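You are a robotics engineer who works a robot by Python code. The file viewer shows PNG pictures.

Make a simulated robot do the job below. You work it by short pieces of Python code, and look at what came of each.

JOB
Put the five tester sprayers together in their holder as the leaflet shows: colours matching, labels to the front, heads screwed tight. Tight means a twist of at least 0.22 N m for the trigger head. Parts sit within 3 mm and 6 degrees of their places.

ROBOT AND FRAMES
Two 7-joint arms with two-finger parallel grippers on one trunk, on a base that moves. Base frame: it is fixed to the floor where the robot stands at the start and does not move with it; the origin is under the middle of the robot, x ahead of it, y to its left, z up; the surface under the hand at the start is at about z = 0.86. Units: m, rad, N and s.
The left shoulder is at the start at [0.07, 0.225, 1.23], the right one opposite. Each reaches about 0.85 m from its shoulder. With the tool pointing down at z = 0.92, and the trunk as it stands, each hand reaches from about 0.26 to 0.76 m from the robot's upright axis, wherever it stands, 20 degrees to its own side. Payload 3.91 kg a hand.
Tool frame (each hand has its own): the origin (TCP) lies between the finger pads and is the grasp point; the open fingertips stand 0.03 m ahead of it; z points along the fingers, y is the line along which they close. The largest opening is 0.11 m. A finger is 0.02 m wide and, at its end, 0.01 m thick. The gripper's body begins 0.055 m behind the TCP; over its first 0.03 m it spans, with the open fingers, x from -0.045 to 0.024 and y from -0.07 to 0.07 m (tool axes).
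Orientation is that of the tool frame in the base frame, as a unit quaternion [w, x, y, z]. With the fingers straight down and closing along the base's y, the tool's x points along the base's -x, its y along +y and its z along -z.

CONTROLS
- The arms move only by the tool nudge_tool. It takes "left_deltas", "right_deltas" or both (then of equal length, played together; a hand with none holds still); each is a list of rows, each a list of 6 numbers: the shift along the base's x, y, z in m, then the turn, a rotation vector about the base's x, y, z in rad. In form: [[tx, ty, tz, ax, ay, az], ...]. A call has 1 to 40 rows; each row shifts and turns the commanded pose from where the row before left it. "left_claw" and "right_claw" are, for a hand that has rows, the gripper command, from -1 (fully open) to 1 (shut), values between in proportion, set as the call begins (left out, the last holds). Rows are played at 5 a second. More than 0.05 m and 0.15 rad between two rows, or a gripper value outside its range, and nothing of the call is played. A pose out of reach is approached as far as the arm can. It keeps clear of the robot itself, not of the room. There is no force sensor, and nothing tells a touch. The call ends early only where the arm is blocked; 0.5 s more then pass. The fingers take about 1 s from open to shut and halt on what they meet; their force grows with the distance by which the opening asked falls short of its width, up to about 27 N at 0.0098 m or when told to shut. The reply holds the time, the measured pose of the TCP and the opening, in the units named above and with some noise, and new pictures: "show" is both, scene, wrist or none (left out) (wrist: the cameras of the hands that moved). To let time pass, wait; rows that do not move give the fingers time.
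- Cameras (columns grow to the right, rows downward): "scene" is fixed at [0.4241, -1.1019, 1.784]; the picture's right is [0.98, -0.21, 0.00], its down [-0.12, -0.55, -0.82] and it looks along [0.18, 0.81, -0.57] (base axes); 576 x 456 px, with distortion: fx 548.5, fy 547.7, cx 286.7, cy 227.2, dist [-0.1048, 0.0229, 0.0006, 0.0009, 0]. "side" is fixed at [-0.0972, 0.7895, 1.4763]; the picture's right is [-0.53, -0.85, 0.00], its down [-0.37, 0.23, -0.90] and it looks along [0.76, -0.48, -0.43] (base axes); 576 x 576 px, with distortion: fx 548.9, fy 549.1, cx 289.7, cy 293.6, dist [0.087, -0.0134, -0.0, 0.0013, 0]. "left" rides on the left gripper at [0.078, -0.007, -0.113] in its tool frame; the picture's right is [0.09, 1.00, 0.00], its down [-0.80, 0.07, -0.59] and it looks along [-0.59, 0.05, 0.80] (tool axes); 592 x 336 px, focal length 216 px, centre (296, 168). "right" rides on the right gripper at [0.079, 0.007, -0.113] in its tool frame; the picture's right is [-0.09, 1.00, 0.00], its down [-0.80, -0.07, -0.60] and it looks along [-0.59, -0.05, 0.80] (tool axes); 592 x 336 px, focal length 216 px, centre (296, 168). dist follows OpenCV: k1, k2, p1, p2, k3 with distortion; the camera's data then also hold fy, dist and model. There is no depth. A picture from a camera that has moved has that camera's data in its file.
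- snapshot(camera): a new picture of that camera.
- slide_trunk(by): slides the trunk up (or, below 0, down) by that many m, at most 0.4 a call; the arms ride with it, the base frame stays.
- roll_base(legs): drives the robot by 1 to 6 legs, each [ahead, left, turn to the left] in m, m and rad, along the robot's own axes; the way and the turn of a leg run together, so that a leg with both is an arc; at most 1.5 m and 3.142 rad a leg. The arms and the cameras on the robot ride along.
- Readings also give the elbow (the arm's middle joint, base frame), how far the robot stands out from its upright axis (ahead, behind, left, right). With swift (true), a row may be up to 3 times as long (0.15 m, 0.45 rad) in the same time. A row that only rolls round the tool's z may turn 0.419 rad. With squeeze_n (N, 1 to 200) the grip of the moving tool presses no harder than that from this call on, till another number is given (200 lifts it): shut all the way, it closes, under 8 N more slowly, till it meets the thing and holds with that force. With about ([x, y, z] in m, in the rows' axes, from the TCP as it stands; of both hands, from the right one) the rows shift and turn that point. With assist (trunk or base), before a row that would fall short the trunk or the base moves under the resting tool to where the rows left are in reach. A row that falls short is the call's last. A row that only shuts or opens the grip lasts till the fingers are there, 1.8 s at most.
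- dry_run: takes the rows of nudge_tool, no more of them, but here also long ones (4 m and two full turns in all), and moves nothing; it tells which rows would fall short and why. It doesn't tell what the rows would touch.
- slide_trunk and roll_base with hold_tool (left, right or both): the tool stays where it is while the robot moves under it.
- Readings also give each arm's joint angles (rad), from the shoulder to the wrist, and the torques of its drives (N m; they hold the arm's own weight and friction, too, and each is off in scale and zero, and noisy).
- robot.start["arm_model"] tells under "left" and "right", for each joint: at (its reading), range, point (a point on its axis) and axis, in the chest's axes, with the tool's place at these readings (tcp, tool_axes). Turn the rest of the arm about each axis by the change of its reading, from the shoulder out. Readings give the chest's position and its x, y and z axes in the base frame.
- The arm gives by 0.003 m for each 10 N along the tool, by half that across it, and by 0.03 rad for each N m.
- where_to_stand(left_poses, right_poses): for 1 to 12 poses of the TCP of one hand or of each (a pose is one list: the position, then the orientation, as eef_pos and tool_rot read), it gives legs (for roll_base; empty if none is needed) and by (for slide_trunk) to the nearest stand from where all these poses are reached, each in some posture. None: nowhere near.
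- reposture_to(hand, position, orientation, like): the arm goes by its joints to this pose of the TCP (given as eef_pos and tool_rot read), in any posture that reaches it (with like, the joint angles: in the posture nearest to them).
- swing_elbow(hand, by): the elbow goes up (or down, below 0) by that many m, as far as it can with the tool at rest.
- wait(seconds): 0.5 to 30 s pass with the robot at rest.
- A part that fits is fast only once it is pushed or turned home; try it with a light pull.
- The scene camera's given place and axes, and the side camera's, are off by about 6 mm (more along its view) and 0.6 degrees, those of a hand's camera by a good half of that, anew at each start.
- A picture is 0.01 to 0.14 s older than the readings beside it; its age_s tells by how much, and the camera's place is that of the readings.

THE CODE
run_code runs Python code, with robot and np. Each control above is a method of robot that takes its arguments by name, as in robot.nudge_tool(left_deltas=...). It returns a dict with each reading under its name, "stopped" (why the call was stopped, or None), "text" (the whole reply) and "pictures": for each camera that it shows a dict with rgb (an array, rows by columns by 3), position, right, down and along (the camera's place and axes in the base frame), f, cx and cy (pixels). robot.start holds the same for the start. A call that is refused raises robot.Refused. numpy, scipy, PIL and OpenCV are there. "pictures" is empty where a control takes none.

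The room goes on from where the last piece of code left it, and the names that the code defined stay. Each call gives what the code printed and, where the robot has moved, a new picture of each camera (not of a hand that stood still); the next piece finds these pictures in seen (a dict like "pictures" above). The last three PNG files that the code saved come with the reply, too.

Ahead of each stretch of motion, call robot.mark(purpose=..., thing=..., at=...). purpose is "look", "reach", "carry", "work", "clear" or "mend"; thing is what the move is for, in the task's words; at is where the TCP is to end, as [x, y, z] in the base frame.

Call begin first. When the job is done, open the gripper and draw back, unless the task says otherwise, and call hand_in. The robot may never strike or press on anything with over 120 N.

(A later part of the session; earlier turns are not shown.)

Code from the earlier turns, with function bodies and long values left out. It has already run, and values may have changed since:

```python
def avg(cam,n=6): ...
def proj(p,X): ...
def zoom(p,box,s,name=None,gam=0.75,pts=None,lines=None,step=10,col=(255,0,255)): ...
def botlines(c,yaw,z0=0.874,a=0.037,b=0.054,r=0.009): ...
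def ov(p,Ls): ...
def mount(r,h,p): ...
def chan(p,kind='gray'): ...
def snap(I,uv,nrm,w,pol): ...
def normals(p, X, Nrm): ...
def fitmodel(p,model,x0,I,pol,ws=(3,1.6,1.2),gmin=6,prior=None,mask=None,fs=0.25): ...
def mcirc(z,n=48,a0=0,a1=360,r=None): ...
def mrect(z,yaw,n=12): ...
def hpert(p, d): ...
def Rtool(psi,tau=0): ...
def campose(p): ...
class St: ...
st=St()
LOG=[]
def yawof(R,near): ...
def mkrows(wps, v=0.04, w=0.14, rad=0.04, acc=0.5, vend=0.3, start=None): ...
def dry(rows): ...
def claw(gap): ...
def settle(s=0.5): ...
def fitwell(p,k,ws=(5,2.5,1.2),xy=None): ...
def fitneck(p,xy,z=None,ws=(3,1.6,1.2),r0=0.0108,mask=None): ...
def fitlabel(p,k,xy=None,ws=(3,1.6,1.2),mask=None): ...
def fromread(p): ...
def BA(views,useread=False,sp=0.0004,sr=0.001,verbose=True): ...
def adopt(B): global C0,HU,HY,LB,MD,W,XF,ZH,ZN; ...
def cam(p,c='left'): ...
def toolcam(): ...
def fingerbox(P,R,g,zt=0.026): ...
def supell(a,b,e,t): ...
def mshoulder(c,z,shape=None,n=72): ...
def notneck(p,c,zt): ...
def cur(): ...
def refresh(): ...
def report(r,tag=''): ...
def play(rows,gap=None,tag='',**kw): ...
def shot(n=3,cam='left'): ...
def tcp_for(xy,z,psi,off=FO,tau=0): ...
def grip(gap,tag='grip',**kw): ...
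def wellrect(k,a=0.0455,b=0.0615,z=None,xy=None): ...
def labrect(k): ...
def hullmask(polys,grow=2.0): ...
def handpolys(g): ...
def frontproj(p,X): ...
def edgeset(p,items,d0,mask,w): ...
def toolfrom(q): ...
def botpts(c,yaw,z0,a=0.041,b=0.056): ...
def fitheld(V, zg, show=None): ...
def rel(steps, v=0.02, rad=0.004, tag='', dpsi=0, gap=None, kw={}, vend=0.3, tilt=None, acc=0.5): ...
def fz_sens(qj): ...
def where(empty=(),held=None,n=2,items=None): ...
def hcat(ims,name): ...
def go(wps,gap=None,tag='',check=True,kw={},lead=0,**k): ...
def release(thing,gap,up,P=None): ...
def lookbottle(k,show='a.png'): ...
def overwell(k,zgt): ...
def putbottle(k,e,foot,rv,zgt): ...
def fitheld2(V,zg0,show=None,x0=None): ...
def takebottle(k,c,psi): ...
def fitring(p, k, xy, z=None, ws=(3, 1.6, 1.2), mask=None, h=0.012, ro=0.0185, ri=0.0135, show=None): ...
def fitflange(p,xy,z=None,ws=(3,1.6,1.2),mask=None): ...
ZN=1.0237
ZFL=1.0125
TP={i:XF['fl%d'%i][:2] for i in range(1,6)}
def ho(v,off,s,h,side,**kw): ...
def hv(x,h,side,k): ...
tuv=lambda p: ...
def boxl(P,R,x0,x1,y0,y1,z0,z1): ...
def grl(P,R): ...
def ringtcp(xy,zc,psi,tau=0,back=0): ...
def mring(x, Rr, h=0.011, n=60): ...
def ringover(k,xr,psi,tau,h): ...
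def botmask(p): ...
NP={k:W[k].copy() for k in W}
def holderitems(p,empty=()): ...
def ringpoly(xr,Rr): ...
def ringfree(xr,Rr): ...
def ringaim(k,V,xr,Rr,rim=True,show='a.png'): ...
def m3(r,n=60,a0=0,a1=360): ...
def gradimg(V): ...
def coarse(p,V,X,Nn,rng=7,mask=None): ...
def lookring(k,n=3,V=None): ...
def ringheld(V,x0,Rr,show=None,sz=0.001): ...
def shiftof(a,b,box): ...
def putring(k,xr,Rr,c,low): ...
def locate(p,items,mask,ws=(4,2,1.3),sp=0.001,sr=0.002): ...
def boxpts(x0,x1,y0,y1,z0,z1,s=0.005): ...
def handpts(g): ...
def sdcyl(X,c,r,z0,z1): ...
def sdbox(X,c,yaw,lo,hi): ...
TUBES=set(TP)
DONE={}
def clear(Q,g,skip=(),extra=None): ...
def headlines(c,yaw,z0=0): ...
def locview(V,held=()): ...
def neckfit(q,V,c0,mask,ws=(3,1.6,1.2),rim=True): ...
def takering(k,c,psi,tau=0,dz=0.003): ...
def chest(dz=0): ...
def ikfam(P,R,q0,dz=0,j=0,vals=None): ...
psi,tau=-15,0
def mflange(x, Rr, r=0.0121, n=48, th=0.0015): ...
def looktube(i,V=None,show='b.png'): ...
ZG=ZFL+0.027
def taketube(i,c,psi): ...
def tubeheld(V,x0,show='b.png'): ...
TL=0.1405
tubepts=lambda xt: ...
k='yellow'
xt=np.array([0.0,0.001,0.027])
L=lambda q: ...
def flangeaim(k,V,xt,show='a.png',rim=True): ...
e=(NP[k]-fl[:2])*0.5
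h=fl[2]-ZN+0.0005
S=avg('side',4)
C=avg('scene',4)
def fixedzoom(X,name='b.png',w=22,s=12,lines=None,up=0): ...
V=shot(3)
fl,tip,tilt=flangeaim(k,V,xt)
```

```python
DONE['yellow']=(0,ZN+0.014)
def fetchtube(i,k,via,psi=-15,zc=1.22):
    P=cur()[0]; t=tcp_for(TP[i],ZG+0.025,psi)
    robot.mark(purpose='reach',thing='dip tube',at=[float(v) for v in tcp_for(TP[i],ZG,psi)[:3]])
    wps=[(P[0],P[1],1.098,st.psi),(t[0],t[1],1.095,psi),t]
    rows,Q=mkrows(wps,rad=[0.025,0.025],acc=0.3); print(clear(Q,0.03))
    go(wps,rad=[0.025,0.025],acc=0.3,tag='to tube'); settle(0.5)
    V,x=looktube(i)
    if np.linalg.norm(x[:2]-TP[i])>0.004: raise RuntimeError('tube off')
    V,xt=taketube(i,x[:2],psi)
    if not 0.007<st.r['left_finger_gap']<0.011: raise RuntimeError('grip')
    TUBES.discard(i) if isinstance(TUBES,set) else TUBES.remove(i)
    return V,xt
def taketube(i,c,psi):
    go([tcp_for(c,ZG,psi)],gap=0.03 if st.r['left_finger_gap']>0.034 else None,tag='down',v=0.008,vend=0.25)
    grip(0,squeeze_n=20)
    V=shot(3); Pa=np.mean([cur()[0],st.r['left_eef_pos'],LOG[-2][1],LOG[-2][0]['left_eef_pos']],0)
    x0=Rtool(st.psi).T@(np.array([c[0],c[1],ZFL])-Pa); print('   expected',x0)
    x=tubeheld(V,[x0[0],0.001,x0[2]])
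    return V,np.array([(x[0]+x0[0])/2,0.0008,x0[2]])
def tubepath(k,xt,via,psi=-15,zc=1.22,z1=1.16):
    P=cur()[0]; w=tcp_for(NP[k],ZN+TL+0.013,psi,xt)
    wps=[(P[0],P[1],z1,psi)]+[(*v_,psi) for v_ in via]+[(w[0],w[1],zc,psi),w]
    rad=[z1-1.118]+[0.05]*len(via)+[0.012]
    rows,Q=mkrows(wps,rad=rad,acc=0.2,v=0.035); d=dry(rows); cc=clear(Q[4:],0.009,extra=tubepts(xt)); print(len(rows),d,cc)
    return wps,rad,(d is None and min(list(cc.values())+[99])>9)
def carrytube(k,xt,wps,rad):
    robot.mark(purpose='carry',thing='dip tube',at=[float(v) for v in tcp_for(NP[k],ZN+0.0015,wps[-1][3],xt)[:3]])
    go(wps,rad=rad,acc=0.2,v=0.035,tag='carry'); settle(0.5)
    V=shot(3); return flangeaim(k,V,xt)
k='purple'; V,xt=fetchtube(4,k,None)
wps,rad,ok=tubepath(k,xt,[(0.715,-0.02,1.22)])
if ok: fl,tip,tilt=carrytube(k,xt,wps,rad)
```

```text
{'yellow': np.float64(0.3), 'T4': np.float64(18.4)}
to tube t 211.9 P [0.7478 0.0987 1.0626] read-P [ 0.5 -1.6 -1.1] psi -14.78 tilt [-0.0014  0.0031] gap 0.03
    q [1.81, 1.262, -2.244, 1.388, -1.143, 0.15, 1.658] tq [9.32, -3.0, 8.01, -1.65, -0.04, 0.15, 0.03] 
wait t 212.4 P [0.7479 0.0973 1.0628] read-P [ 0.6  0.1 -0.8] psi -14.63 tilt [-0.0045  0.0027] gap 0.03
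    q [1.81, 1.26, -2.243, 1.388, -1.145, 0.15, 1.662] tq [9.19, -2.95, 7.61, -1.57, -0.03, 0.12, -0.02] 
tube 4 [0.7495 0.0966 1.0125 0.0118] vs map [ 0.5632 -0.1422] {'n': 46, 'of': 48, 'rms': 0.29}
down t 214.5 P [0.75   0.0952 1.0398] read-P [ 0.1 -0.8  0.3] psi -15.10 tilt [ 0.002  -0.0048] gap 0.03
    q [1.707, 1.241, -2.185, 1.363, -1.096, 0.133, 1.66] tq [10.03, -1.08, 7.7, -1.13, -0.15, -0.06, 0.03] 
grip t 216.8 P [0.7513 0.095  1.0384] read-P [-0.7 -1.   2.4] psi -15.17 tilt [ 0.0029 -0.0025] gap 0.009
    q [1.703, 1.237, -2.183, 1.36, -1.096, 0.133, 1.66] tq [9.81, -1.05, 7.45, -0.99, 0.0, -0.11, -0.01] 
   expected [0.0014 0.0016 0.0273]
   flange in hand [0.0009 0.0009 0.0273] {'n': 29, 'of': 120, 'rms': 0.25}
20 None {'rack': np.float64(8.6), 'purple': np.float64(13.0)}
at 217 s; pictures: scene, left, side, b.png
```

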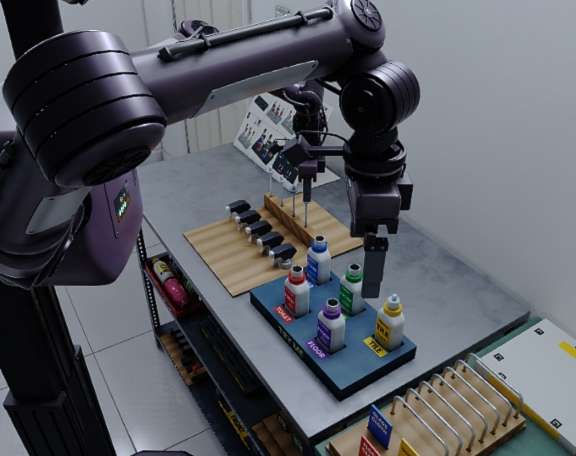

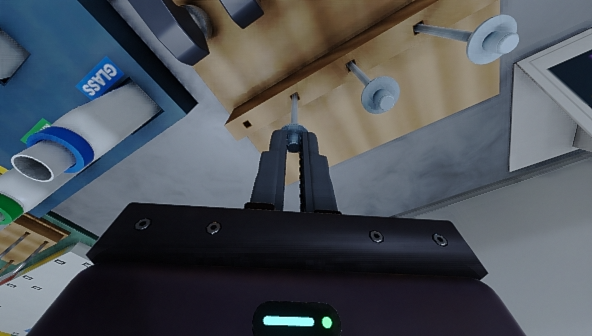

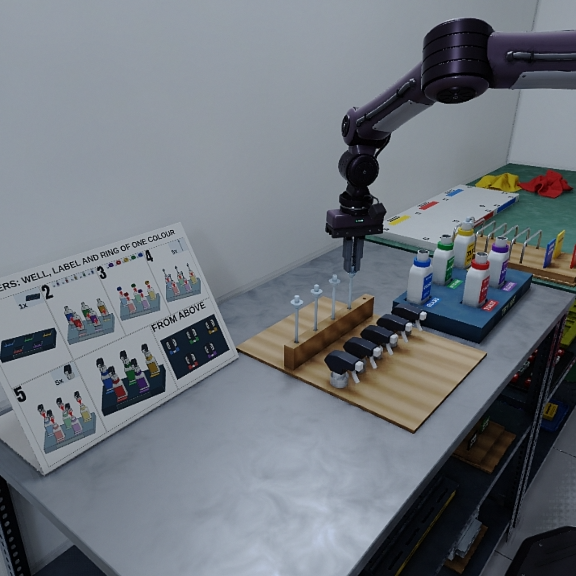

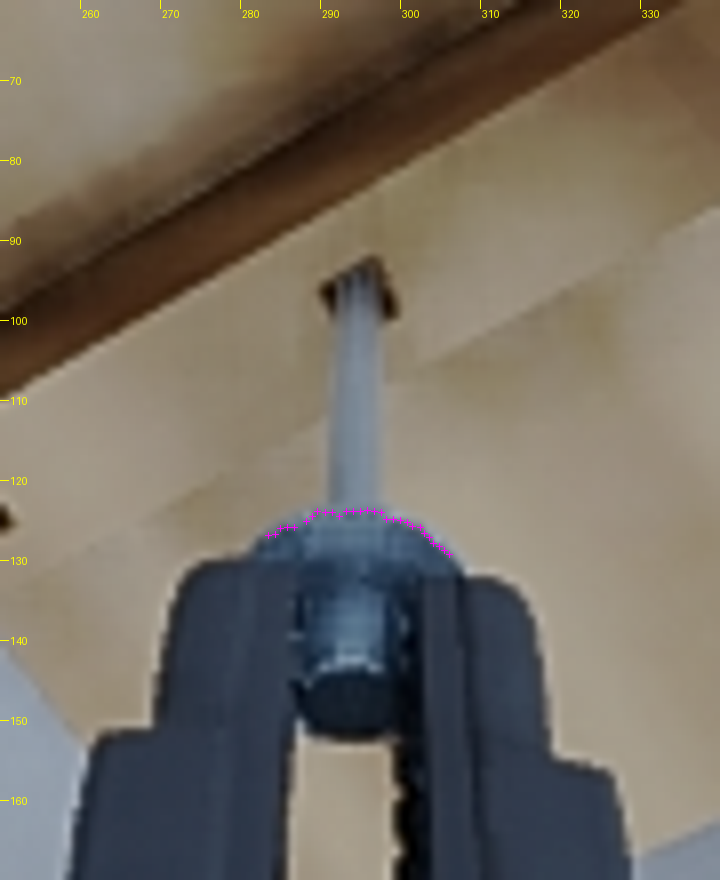

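```python
def tubepath(k,xt,via,psi=-15,zc=1.22,z1=1.16):
    P=cur()[0]; w=tcp_for(NP[k],ZN+TL+0.013,psi,xt)
    wps=[(P[0],P[1],z1,psi)]+[(*v_,psi) for v_ in via]+[(w[0],w[1],zc,psi),w]
    rad=[z1-1.118]+[0.05]*len(via)+[0.012]
    rows,Q=mkrows(wps,rad=rad,acc=0.2,v=0.035); d=dry(rows); cc=clear(Q[5:],0.009,extra=tubepts(xt)); print(len(rows),d,cc)
    return wps,rad,(d is None and min(list(cc.values())+[99])>9)
wps,rad,ok=tubepath(k,xt,[(0.715,-0.02,1.22)])
if ok: fl,tip,tilt=carrytube(k,xt,wps,rad)
```

```text
20 None {'purple': np.float64(13.0)}
carry t 221.3 P [ 0.6976 -0.3195  1.2084] read-P [1.1 0.5 0.2] psi -15.12 tilt [0.002  0.0026] gap 0.009
    q [2.044, 0.44, -2.037, 1.751, -1.248, 0.372, 2.789] tq [12.86, 0.67, 7.86, -2.43, 0.0, -0.06, 0.06] 
wait t 221.8 P [ 0.6986 -0.3201  1.2079] read-P [ 1.  -1.6 -0.5] psi -15.03 tilt [0.0013 0.0025] gap 0.009
    q [2.04, 0.438, -2.039, 1.747, -1.246, 0.37, 2.787] tq [12.9, 0.3, 7.95, -2.23, -0.11, 0.02, 0.01] 
   located [ 0.6983 -0.3197  1.2072] [ 0.0017  0.0026 -0.0026] {'n': 276, 'of': 277, 'rms': 0.2, 'd': array([ 0.5, -0.7,  0.3,  0.2, -1.2,  2.3])} 
   flange [ 0.6973 -0.3186  1.1799] to neck mm [0.9488 2.0624] tip to neck [1.3182 1.8254] flange height 156.2
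at 222 s; pictures: scene, left, side, a.png
```

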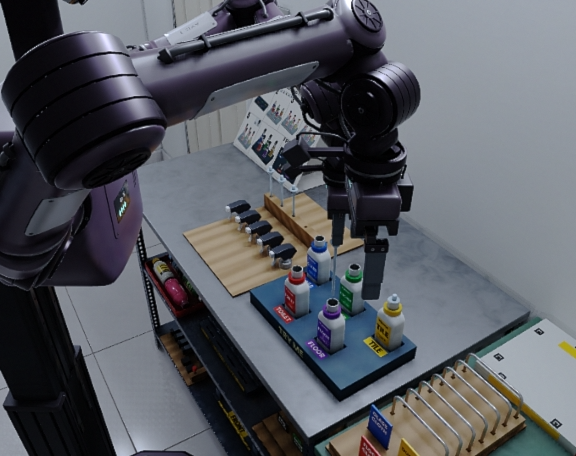

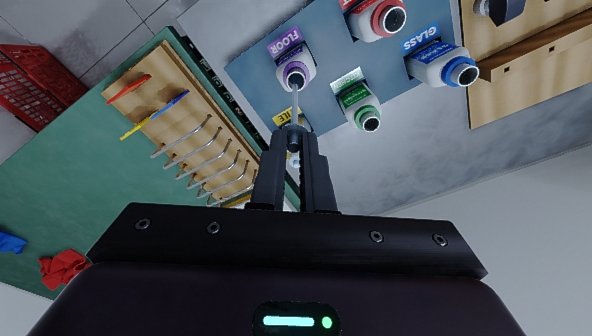

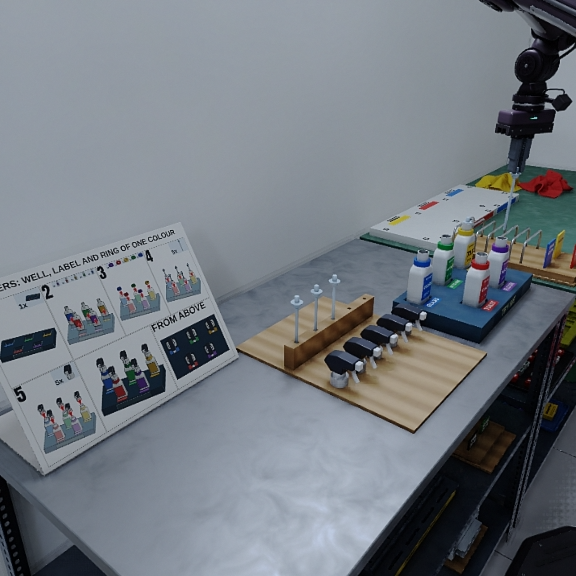

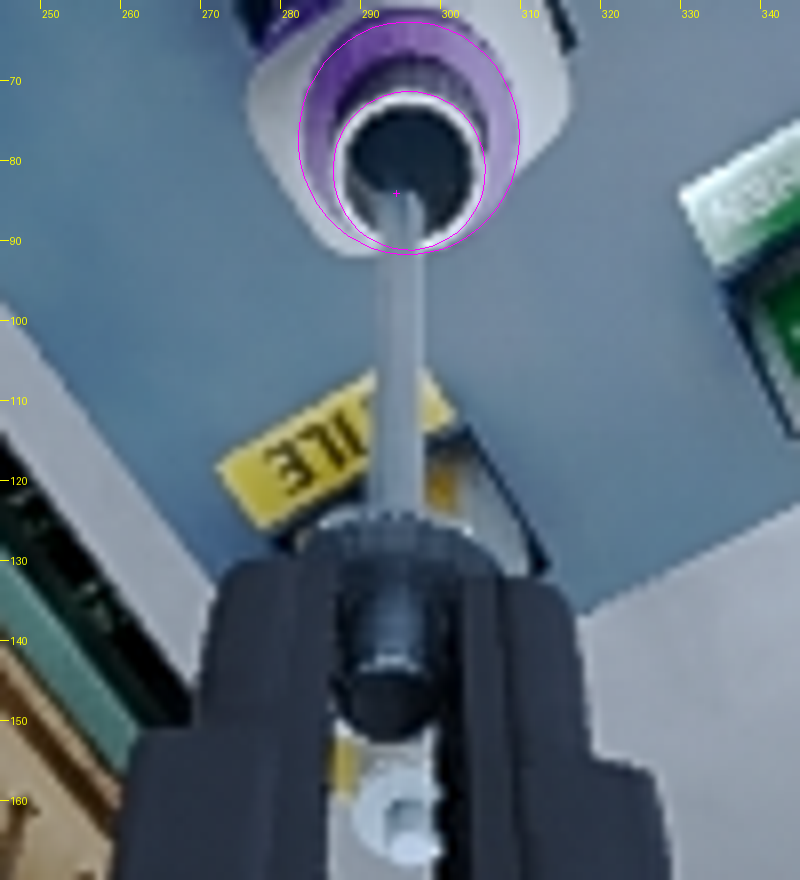

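```python
def puttube(k,xt,fl,tip,tilt):
    e=(NP[k]-(fl[:2]+tip[:2])/2)*0.4; h=fl[2]-ZN-0.016
    if np.linalg.norm(NP[k]-tip[:2]-e)>0.0045: print('tip too far off'); return False
    rel([(e[0],e[1],-0.008),(e[0],e[1],-h)],v=0.02,rad=0.006,acc=0.2,vend=0.2,tag='feed')
    V=shot(3); fl,tip,tilt=flangeaim(k,V,xt,None)
    if fl[2]-ZN>0.02: print('held up'); return False
    robot.mark(purpose='work',thing='dip tube',at=[float(v) for v in tcp_for(NP[k],ZN+0.0015,st.psi,xt)[:3]])
    if np.linalg.norm(NP[k]-fl[:2])>0.002:
        e=(NP[k]-fl[:2])*0.85; h=fl[2]-ZN-0.007
        rel([(e[0],e[1],-0.002),(e[0],e[1],-h)],v=0.004,rad=0.002,tag='centre')
        V=shot(3); fl,tip,tilt=flangeaim(k,V,xt,None)
    e=(NP[k]-fl[:2])*0.75; h=fl[2]-ZN-0.0003
    rel([(e[0],e[1],-h*0.3),(e[0],e[1],-h)],v=0.004,rad=0.002,tag='home')
    V=shot(3); fl,tip,tilt=flangeaim(k,V,xt)
    return fl[2]-ZN<0.004 and np.linalg.norm(NP[k]-fl[:2])<0.002
ok=puttube(k,xt,fl,tip,tilt); print(ok)
if ok:
    release('dip tube',0.03,1.098); DONE[k]=(0,ZN+0.014)
    V=shot(3); flangeaim(k,V,xt,'b.png')
```

```text
feed t 225.1 P [ 0.6987 -0.3172  1.0669] read-P [ 1.5 -0.9 -0.6] psi -15.14 tilt [0.0026 0.0024] gap 0.009
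    q [1.728, 0.394, -2.117, 1.627, -1.08, 0.117, 2.738] tq [13.72, 0.75, 8.0, -0.99, -0.03, 0.07, 0.02] 
   located [ 0.6992 -0.3171  1.0663] [ 0.0016  0.0015 -0.0015] {'n': 203, 'of': 218, 'rms': 0.22, 'd': array([ 0.4, -0.2,  0.8, -1.1, -1.6,  0.7])} 
   flange [ 0.6982 -0.316   1.039 ] to neck mm [ 0.0327 -0.5238] tip to neck [ 0.2451 -0.7549] flange height 15.3
home t 226.7 P [ 0.6993 -0.3186  1.0525] read-P [-0.8  0.  -0.7] psi -15.08 tilt [0.0008 0.0025] gap 0.009
    q [1.67, 0.4, -2.08, 1.6, -1.098, 0.077, 2.712] tq [12.25, 0.84, 6.38, -1.04, -0.02, 0.07, -0.02] 
   located [ 0.6979 -0.3179  1.0522] [ 0.0002  0.0024 -0.0024] {'n': 192, 'of': 201, 'rms': 0.23, 'd': array([ 0.7, -1.4, -0.6, -0.2, -1.9,  1.6])} 
   flange [ 0.697  -0.3168  1.0249] to neck mm [1.3193 0.3367] tip to neck [1.6626 0.3095] flange height 1.2
True
open t 227.4 P [ 0.6996 -0.318   1.0508] read-P [-0.6 -0.9 -0.9] psi -15.20 tilt [0.001  0.0043] gap 0.0297
    q [1.667, 0.4, -2.082, 1.599, -1.096, 0.077, 2.71] tq [14.19, 0.71, 8.16, -0.66, -0.09, -0.1, 0.06] 
   located [ 0.6985 -0.3173  1.0499] [ 0.0005  0.0043 -0.0008] {'n': 188, 'of': 193, 'rms': 0.22, 'd': array([ 0.6, -1.4, -0. , -0.1, -0.8,  0.4])} 
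   flange [ 0.6975 -0.3162  1.0227] to neck mm [ 0.7587 -0.306 ] tip to neck [ 1.3629 -0.3818] flange height -1.0
at 227 s; pictures: scene, left, side, a.png, b.png
```

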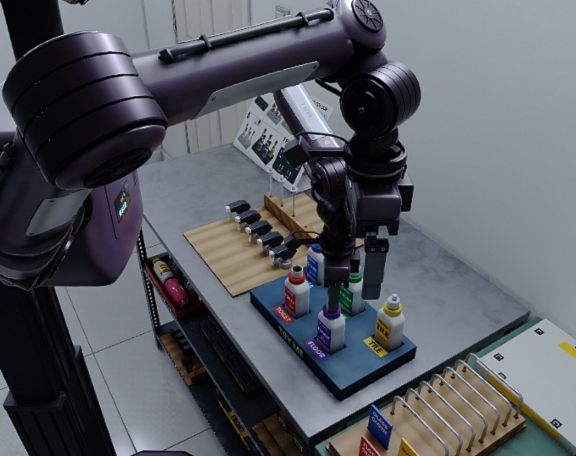

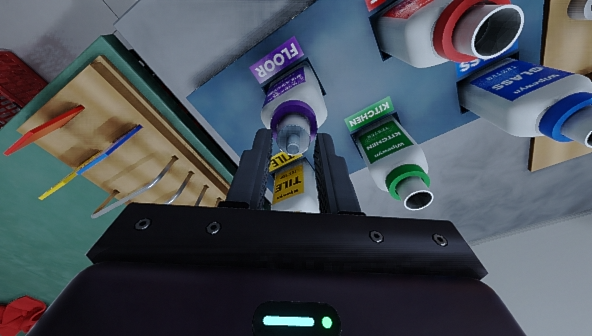

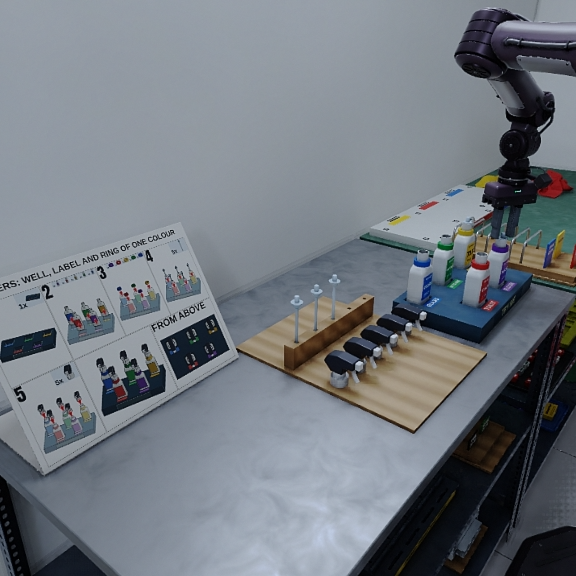

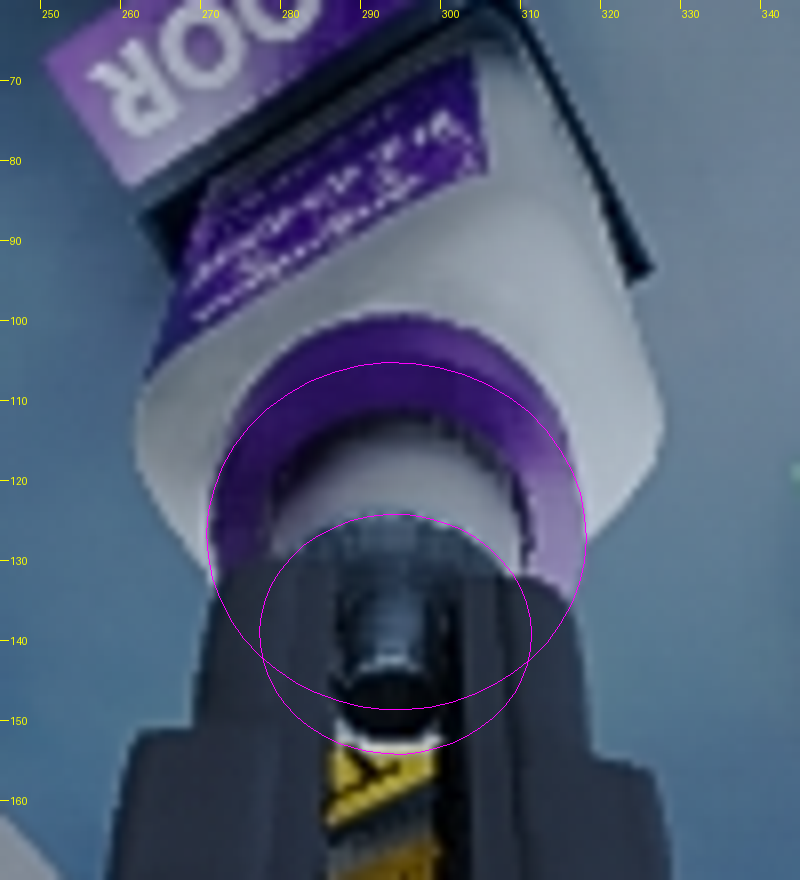

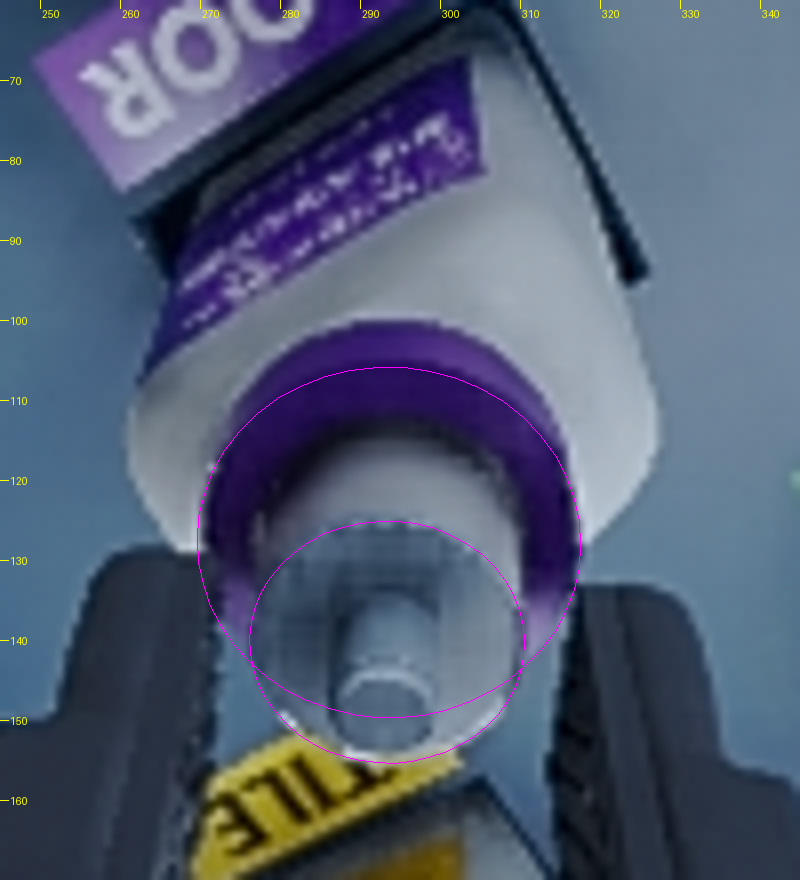

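```python
k='green'; V,xt=fetchtube(3,k,None)
for via,z1 in (([(0.755,-0.01,1.215)],1.15),([(0.75,0.05,1.17),(0.765,-0.04,1.215)],1.135),([(0.76,0.03,1.16),(0.785,-0.08,1.215)],1.13)):
    wps,rad,ok=tubepath(k,xt,via,zc=1.215,z1=z1)
    if ok: break
if ok: fl,tip,tilt=carrytube(k,xt,wps,rad)
```

```text
{'purple': np.float64(1.3), 'T3': np.float64(18.4)}
to tube t 231.8 P [0.7282 0.1552 1.0654] read-P [-0.4 -1.1 -1.6] psi -14.69 tilt [-0.001  -0.0039] gap 0.0297
    q [1.824, 1.377, -2.227, 1.335, -1.176, 0.138, 1.496] tq [8.48, -2.91, 7.99, -1.37, -0.11, 0.07, 0.02] 
wait t 232.3 P [0.7272 0.1545 1.0654] read-P [ 1.1 -0.2 -2.1] psi -14.71 tilt [-0.0005 -0.0033] gap 0.0297
    q [1.822, 1.374, -2.227, 1.332, -1.175, 0.14, 1.496] tq [8.48, -3.1, 8.04, -0.99, -0.11, -0.03, 0.01] 
tube 3 [0.7294 0.1564 1.0125 0.0117] vs map [0.6638 0.1788] {'n': 45, 'of': 48, 'rms': 0.27}
down t 233.8 P [0.7289 0.1559 1.0385] read-P [-0.9  0.2 -0. ] psi -15.20 tilt [-0.0041 -0.0019] gap 0.0297
    q [1.677, 1.344, -2.157, 1.286, -1.105, 0.154, 1.487] tq [8.54, -0.46, 7.48, -1.13, -0.02, -0.11, 0.01] 
grip t 235.2 P [0.7276 0.1563 1.0381] read-P [ 0.1 -0.5 -0.1] psi -15.17 tilt [-0.0012 -0.0001] gap 0.0089
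    q [1.674, 1.342, -2.155, 1.286, -1.107, 0.15, 1.489] tq [8.93, -0.6, 7.37, -1.3, -0.11, -0.08, 0.03] 
   expected [-0.0012  0.0007  0.0258]
   flange in hand [-0.002   0.0013  0.0258] {'n': 12, 'of': 120, 'rms': 0.25}
18 None {'green': np.float64(13.0)}
carry t 240.0 P [ 0.7784 -0.2174  1.2032] read-P [ 2.   0.8 -1.1] psi -15.29 tilt [0.0034 0.0014] gap 0.0089
    q [2.021, 0.611, -2.129, 1.55, -1.29, 0.367, 2.403] tq [13.56, -0.89, 7.82, -2.38, -0.07, 0.02, -0.01] 
wait t 240.5 P [ 0.7785 -0.2176  1.2032] read-P [ 2.   0.8 -1.2] psi -15.28 tilt [0.0035 0.0015] gap 0.0089
    q [2.021, 0.611, -2.129, 1.548, -1.29, 0.367, 2.403] tq [13.86, -1.21, 8.05, -2.43, -0.08, 0.03, 0.03] 
   located [ 0.7787 -0.2178  1.2027] [0.0029 0.0012 0.0004] {'n': 195, 'of': 195, 'rms': 0.14, 'd': array([-0.1, -0.2,  0.6, -0.4, -0.2, -0.7])} 
   flange [ 0.7804 -0.2174  1.1769] to neck mm [-1.768  -0.0206] tip to neck [-1.6006 -0.4267] flange height 153.2
at 240 s; pictures: scene, left, side, b.png, a.png
```

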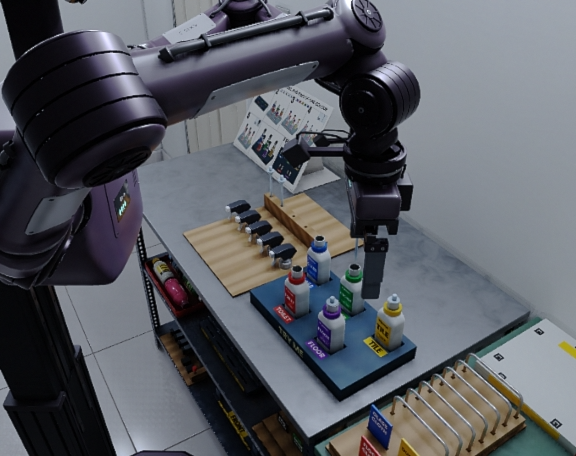

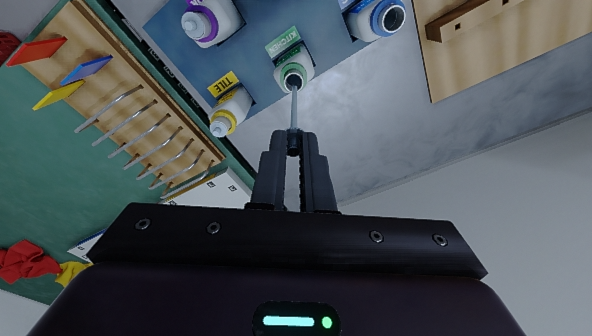

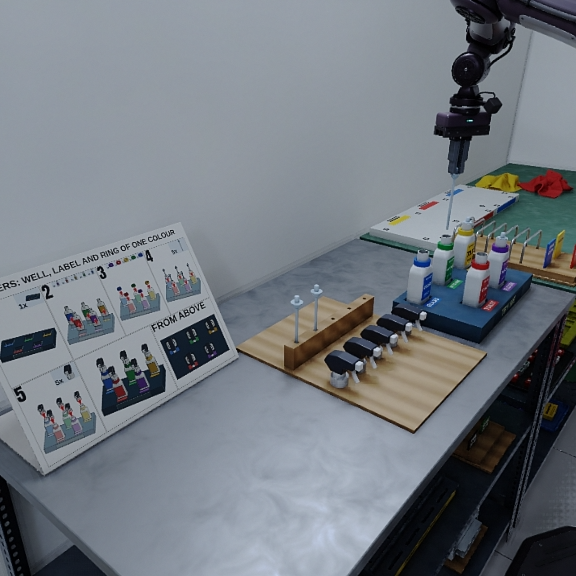

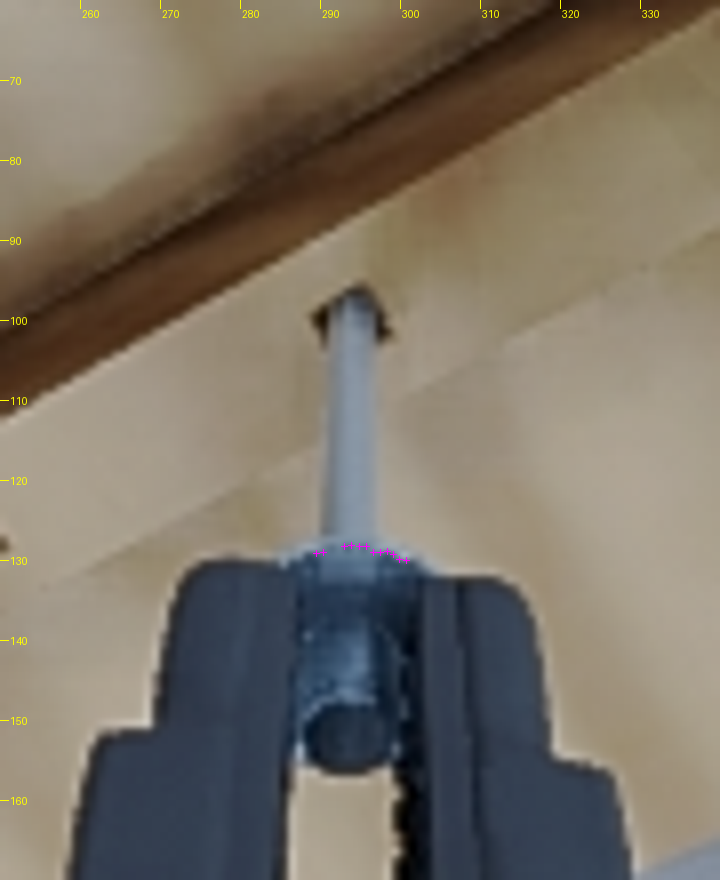

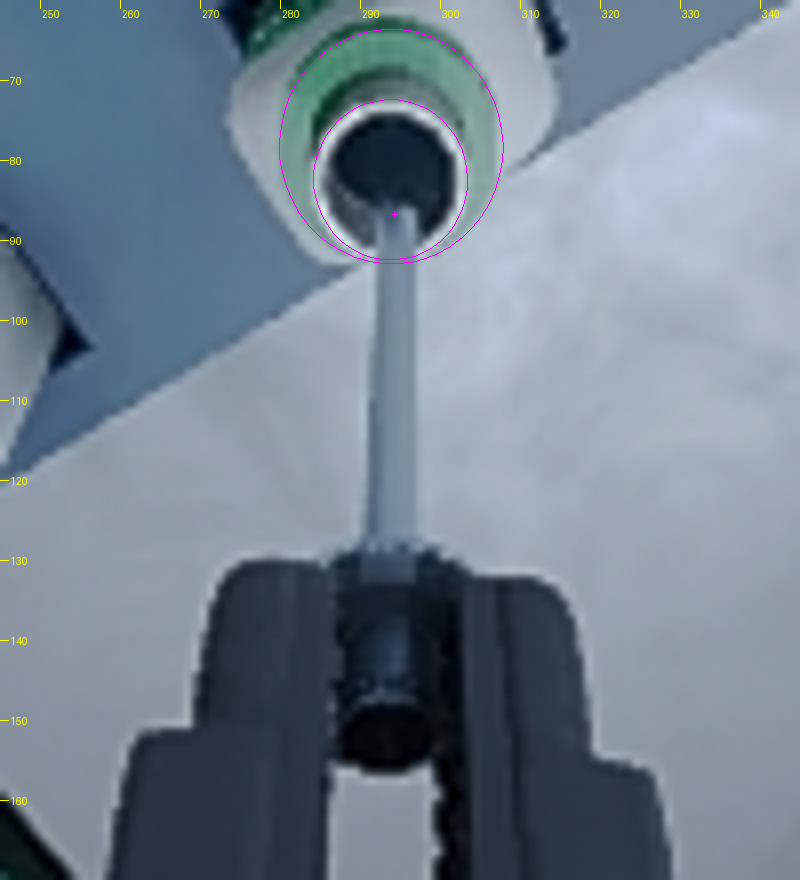

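```python
def finishtube(k,xt,fl,tip,tilt):
    ok=puttube(k,xt,fl,tip,tilt); print(ok)
    if ok:
        release('dip tube',0.03,1.098); DONE[k]=(0,ZN+0.014)
        V=shot(3); flangeaim(k,V,xt,'b.png')
finishtube(k,xt,fl,tip,tilt)
```

```text
feed t 243.4 P [ 0.7775 -0.2175  1.0661] read-P [ 0.9  0.5 -0.7] psi -14.84 tilt [-0.0006 -0.0044] gap 0.0089
    q [1.724, 0.586, -2.145, 1.459, -1.094, 0.171, 2.403] tq [14.27, 0.04, 8.1, -1.47, -0.03, -0.07, 0.08] 
   located [ 0.777  -0.2169  1.0653] [-0.     -0.0041 -0.0005] {'n': 166, 'of': 176, 'rms': 0.15, 'd': array([ 0.5, -0.9,  0.4,  0.4,  0.1,  0.7])} 
   flange [ 0.7789 -0.2165  1.0395] to neck mm [-0.2042 -0.867 ] tip to neck [-0.7849 -0.8662] flange height 15.8
home t 245.0 P [ 0.7772 -0.2191  1.0504] read-P [-0.2 -0.4 -0.5] psi -14.73 tilt [ 0.0007 -0.0045] gap 0.0089
    q [1.689, 0.574, -2.147, 1.436, -1.072, 0.157, 2.4] tq [13.08, 0.17, 6.84, -1.48, -0.06, 0.02, 0.02] 
   located [ 0.7764 -0.2191  1.0502] [ 0.0007 -0.0047 -0.0022] {'n': 153, 'of': 171, 'rms': 0.24, 'd': array([ 0. , -0.8, -0.3, -0.2, -1.3,  1.8])} 
   flange [ 0.7782 -0.2187  1.0244] to neck mm [0.407  1.2784] tip to neck [-0.2501  1.185 ] flange height 0.7
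True
open t 245.7 P [ 0.7768 -0.2195  1.0511] read-P [ 0.7  0.9 -1.6] psi -14.73 tilt [ 0.0011 -0.0031] gap 0.03
    q [1.688, 0.572, -2.147, 1.433, -1.072, 0.157, 2.398] tq [13.91, -0.21, 7.66, -1.35, 0.01, -0.09, 0.02] 
   located [ 0.7765 -0.2189  1.0496] [ 0.0021 -0.0033 -0.0017] {'n': 148, 'of': 169, 'rms': 0.22, 'd': array([ 0.6, -1.2,  1. ,  0. , -0.2,  2. ])} 
   flange [ 0.7783 -0.2185  1.0238] to neck mm [0.3462 1.0806] tip to neck [-0.1149  0.7907] flange height 0.1
at 246 s; pictures: scene, left, side, a.png, b.png
```

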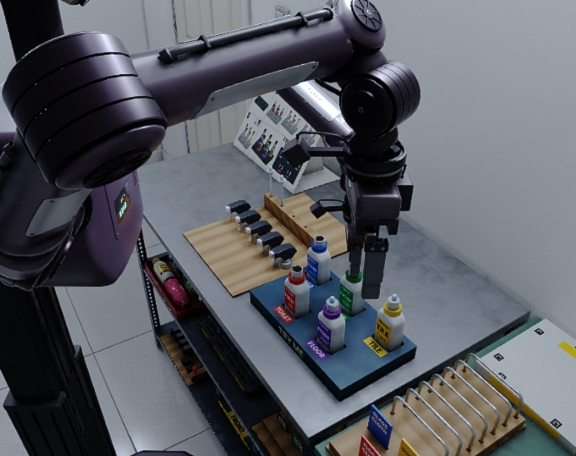

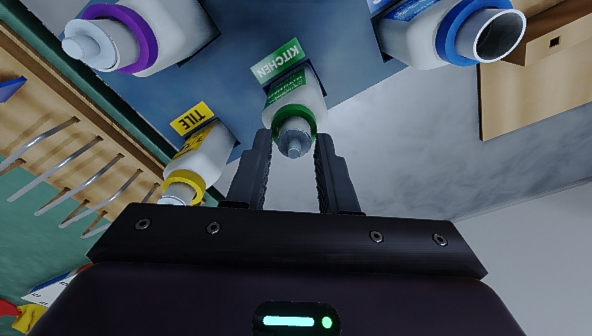

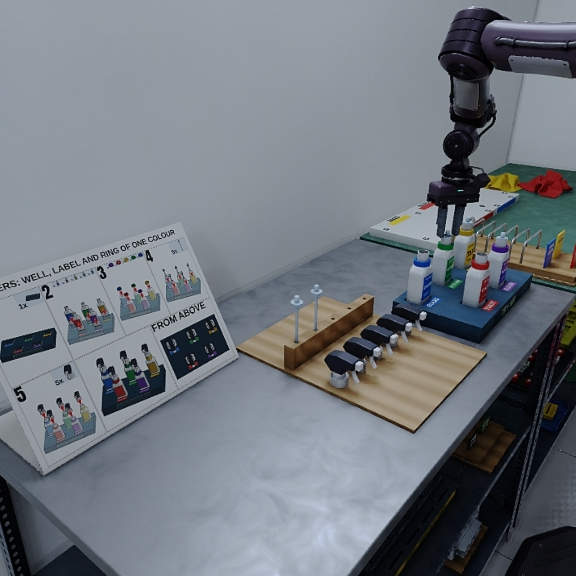

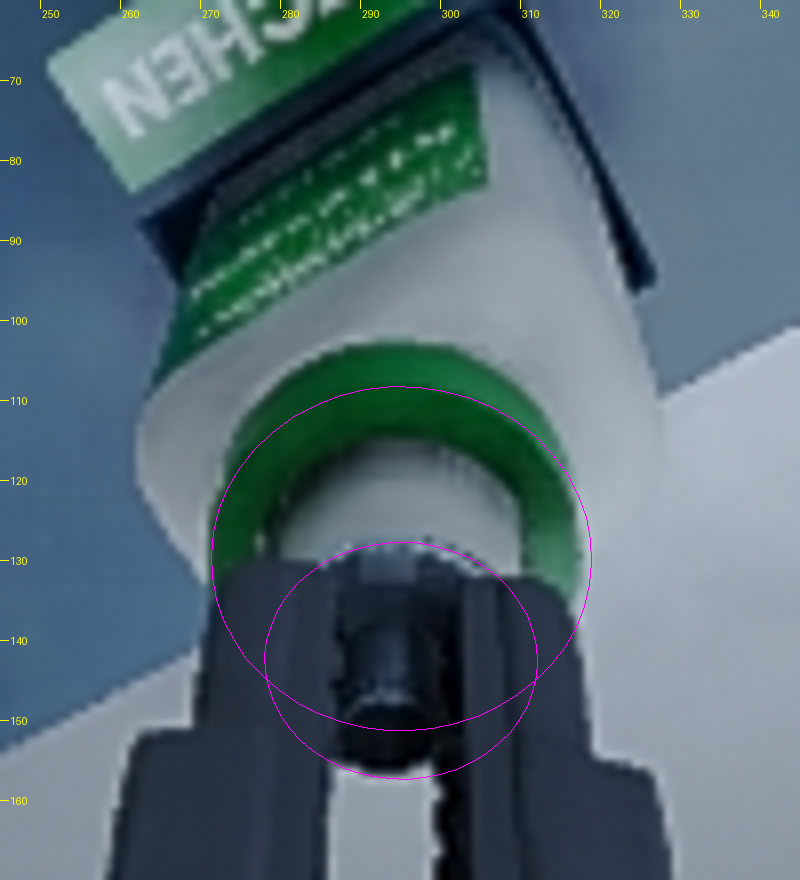

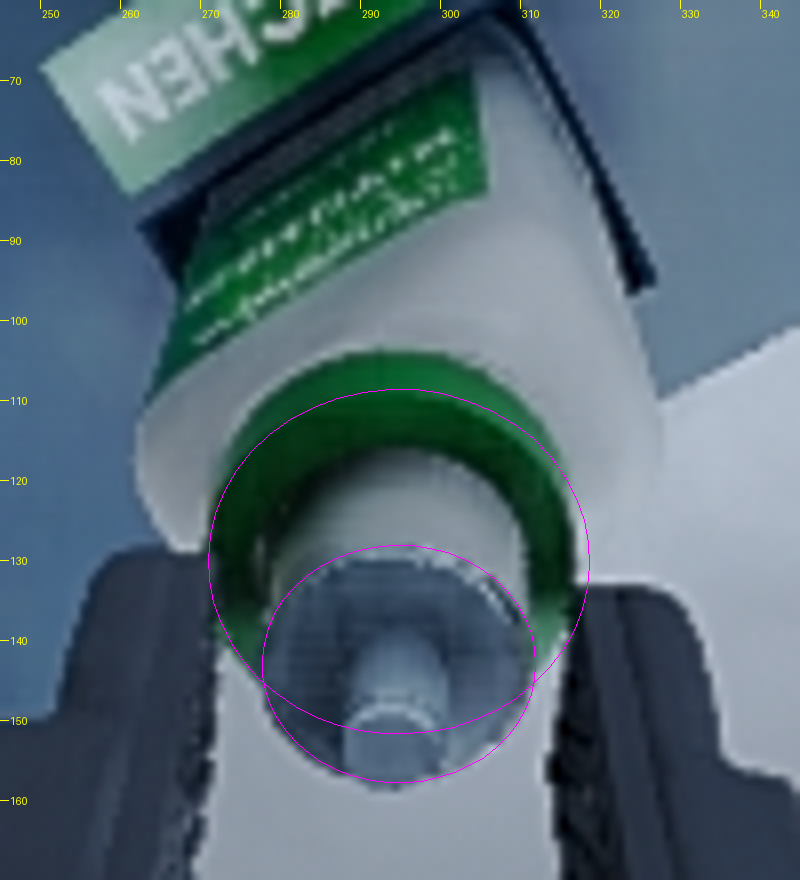

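```python
k='red'; V,xt=fetchtube(2,k,None)
for via,z1 in (([(0.675,-0.05,1.212)],1.145),([(0.69,0.08,1.16),(0.67,-0.06,1.212)],1.135),([(0.68,0.03,1.15),(0.66,-0.10,1.212)],1.13)):
    wps,rad,ok=tubepath(k,xt,via,zc=1.213,z1=z1)
    if ok: break
if ok: fl,tip,tilt=carrytube(k,xt,wps,rad)
```

```text
{'green': np.float64(-0.4), 'T2': np.float64(18.4)}
to tube t 249.4 P [0.7083 0.2169 1.0614] read-P [ 1.7  0.2 -0.2] psi -15.16 tilt [-0.0006  0.0038] gap 0.03
    q [1.813, 1.422, -2.248, 1.192, -1.175, 0.19, 1.311] tq [7.88, -2.99, 7.6, -1.56, -0.18, -0.11, 0.07] 
wait t 249.9 P [0.7079 0.2173 1.0618] read-P [ 1.7  0.1 -0.3] psi -15.11 tilt [-0.0008  0.003 ] gap 0.03
    q [1.815, 1.426, -2.246, 1.194, -1.175, 0.188, 1.311] tq [7.86, -3.54, 7.5, -1.68, -0.12, -0.03, 0.03] 
tube 2 [0.7088 0.2167 1.0125 0.0116] vs map [0.3757 1.0037] {'n': 47, 'of': 48, 'rms': 0.21}
down t 251.7 P [0.7093 0.2138 1.0412] read-P [-0.1  0.4 -1. ] psi -15.25 tilt [-0.0013  0.0031] gap 0.03
    q [1.703, 1.401, -2.199, 1.175, -1.114, 0.206, 1.332] tq [7.77, -1.17, 7.23, -1.6, -0.16, -0.09, 0.07] 
grip t 254.1 P [0.7068 0.2149 1.0403] read-P [ 1.8 -0.5 -0.7] psi -15.26 tilt [-0.0003 -0.0018] gap 0.0089
    q [1.702, 1.408, -2.194, 1.182, -1.112, 0.199, 1.332] tq [6.52, -2.15, 6.46, -1.81, -0.13, 0.09, -0.05] 
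   expected [0.0003 0.0023 0.0278]
   flange in hand [-0.0011  0.0011  0.0278] {'n': 22, 'of': 120, 'rms': 0.26}
19 row 7, 8, 9, 10, 11, 12 (row 7: joint 3, 5 at its end (1 is at the shoulder); short by 0.023 m and 0.0 rad; another posture of the arm reaches the last pose; with assist the robot looks for a place from which the rows are in reach) {'red': np.float64(13.0)}
19 row 8, 9 (row 8: joint 3, 5 at its end (1 is at the shoulder); short by 0.022 m and 0.0 rad; another posture of the arm reaches the last pose; with assist the robot looks for a place from which the rows are in reach) {'red': np.float64(13.0)}
19 None {'red': np.float64(13.0)}
carry t 259.0 P [ 0.6535 -0.1957  1.2059] read-P [ 0.7 -1.  -1.5] psi -14.75 tilt [-0.0005 -0.0015] gap 0.0089
    q [2.155, 0.874, -2.119, 2.112, -1.312, 0.265, 2.695] tq [9.82, -1.71, 7.88, -2.08, -0.05, -0.03, 0.01] 
wait t 259.5 P [ 0.6534 -0.1957  1.2059] read-P [ 0.7 -1.  -1.5] psi -14.73 tilt [-0.0003 -0.0015] gap 0.0089
    q [2.155, 0.874, -2.119, 2.112, -1.312, 0.265, 2.695] tq [9.87, -2.5, 7.61, -1.87, -0.08, 0.04, 0.04] 
   located [ 0.6534 -0.1959  1.2048] [-0.0007 -0.0015 -0.001 ] {'n': 344, 'of': 353, 'rms': 0.22, 'd': array([-0.1, -0.6,  0.9, -0.1, -0.9,  0.6])} 
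   flange [ 0.654  -0.1953  1.177 ] to neck mm [-1.177 -0.054] tip to neck [-1.3852  0.0383] flange height 153.3
at 260 s; pictures: scene, left, side, b.png, a.png
```

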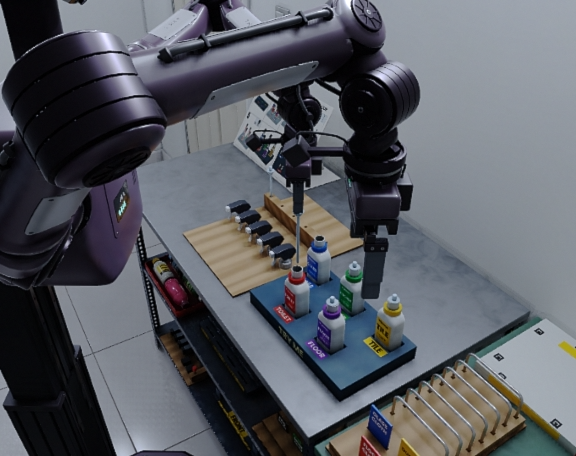

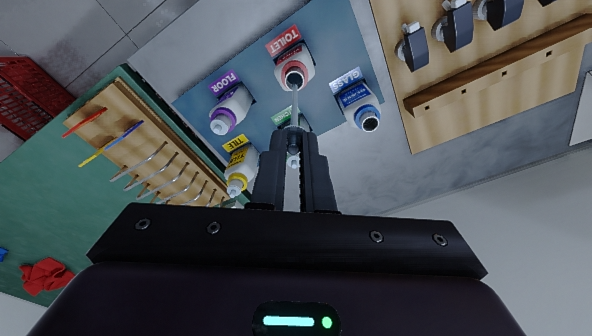

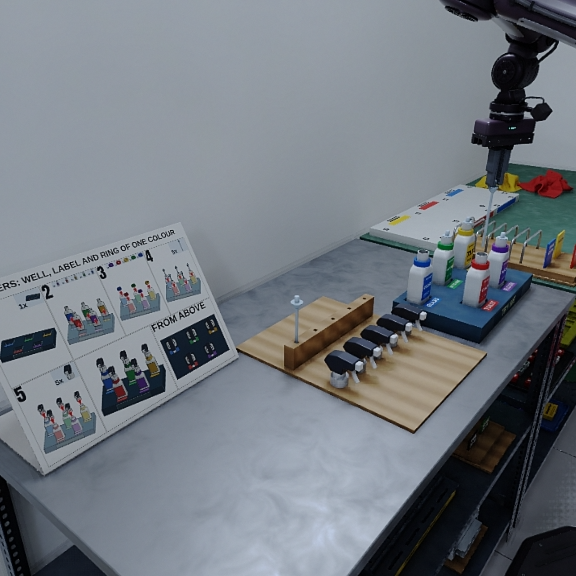

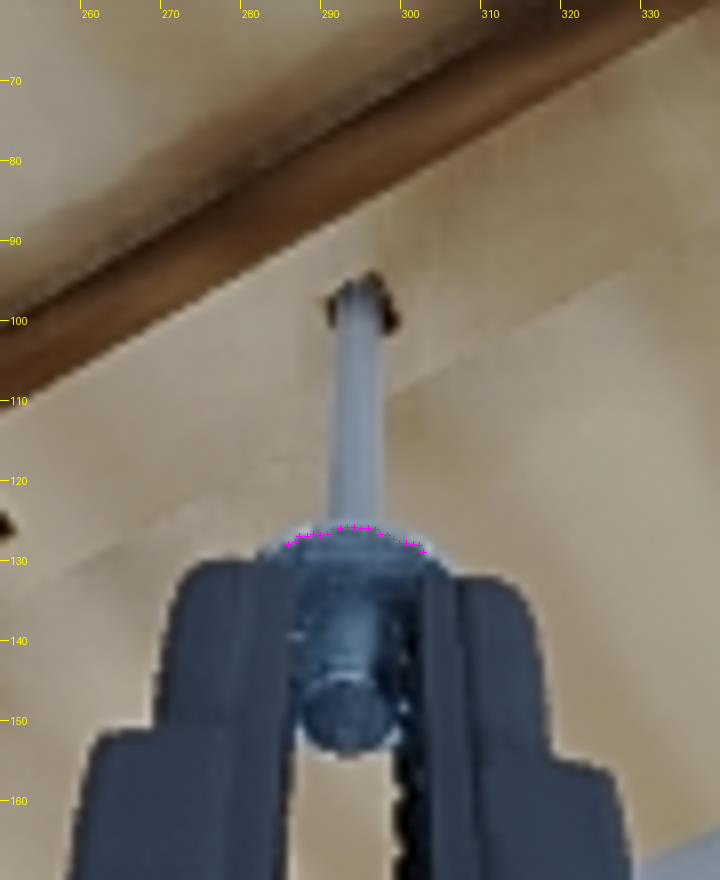

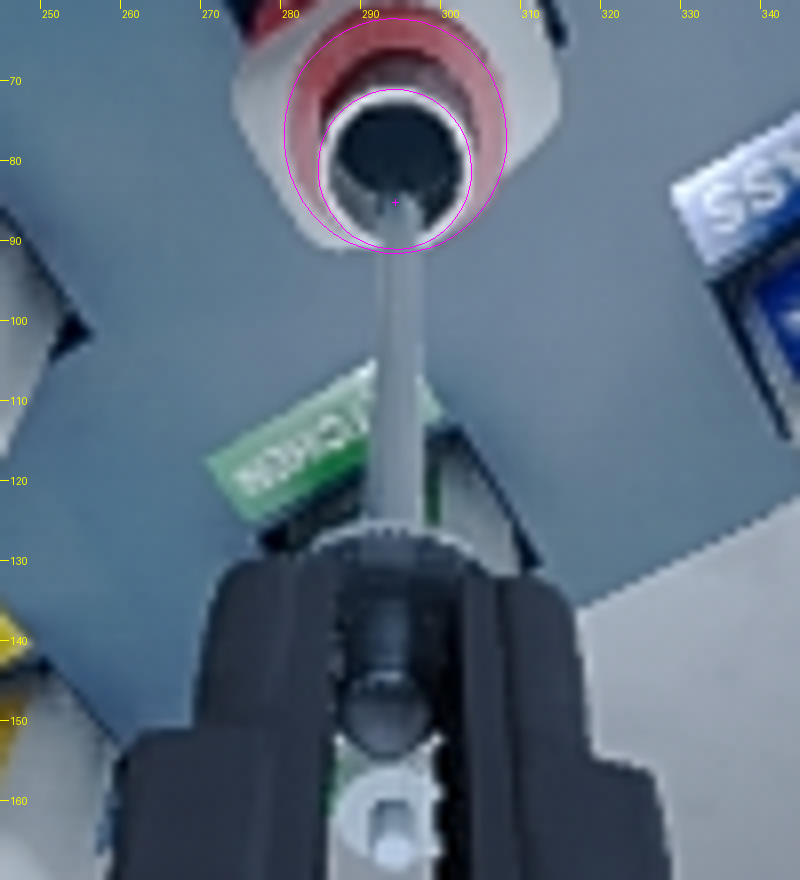

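```python
finishtube(k,xt,fl,tip,tilt)
```

```text
feed t 262.3 P [ 0.6547 -0.195   1.0682] read-P [ 0.7  0.5 -0.3] psi -14.72 tilt [-0.0017  0.0005] gap 0.0089
    q [1.747, 0.848, -2.126, 1.977, -1.134, -0.059, 2.608] tq [11.33, -0.48, 7.92, -0.27, 0.0, 0.08, -0.04] 
   located [ 0.6542 -0.1944  1.0681] [ 0.0001  0.     -0.0019] {'n': 293, 'of': 301, 'rms': 0.21, 'd': array([ 0.5, -0.5, -0.3, -0.1,  0.4,  2.6])} 
   flange [ 0.6548 -0.1937  1.0403] to neck mm [-1.9127 -1.6523] tip to neck [-1.9118 -1.6713] flange height 16.6
centre t 263.5 P [ 0.6527 -0.1975  1.0601] read-P [ 0.6 -0.3 -1.4] psi -14.68 tilt [-0.0013 -0.0014] gap 0.0089
    q [1.723, 0.833, -2.129, 1.965, -1.117, -0.075, 2.611] tq [11.05, -0.75, 7.78, 0.02, -0.04, -0.05, -0.03] 
   located [ 0.652  -0.1975  1.0588] [-0.0001 -0.0011 -0.0024] {'n': 280, 'of': 286, 'rms': 0.19, 'd': array([-0. , -1.2,  0.7,  0.6, -0.5,  2.7])} 
   flange [ 0.6527 -0.1968  1.031 ] to neck mm [0.2043 1.4634] tip to neck [0.0544 1.4714] flange height 7.3
home t 264.8 P [ 0.6533 -0.1981  1.0532] read-P [0.3 1.7 1.3] psi -14.85 tilt [-0.     -0.0029] gap 0.0089
    q [1.707, 0.827, -2.131, 1.953, -1.108, -0.086, 2.604] tq [10.55, -0.41, 6.51, -0.33, 0.05, 0.11, -0.06] 
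   located [ 0.6521 -0.1976  1.0532] [ 0.0011 -0.0028  0.0001] {'n': 278, 'of': 282, 'rms': 0.19, 'd': array([ 0.2, -1. , -0.8,  0.3,  0.9,  0.6])} 
   flange [ 0.6527 -0.1969  1.0254] to neck mm [0.1091 1.5171] tip to neck [-0.2781  1.3615] flange height 1.7
True
open t 265.5 P [ 0.6542 -0.1975  1.0523] read-P [-1.2  0.2 -1.3] psi -14.86 tilt [-0.0004 -0.0031] gap 0.03
    q [1.703, 0.827, -2.133, 1.951, -1.105, -0.086, 2.602] tq [11.04, 0.1, 7.68, 0.44, -0.09, -0.09, 0.08] 
   located [ 0.6527 -0.1973  1.0513] [ 0.001  -0.0018 -0.0006] {'n': 267, 'of': 273, 'rms': 0.19, 'd': array([-0.2, -1.6, -0. ,  1.6,  0.6,  1.2])} 
   flange [ 0.6534 -0.1966  1.0235] to neck mm [-0.5287  1.2508] tip to neck [-0.7752  1.106 ] flange height -0.2
at 266 s; pictures: scene, left, side, a.png, b.png
```

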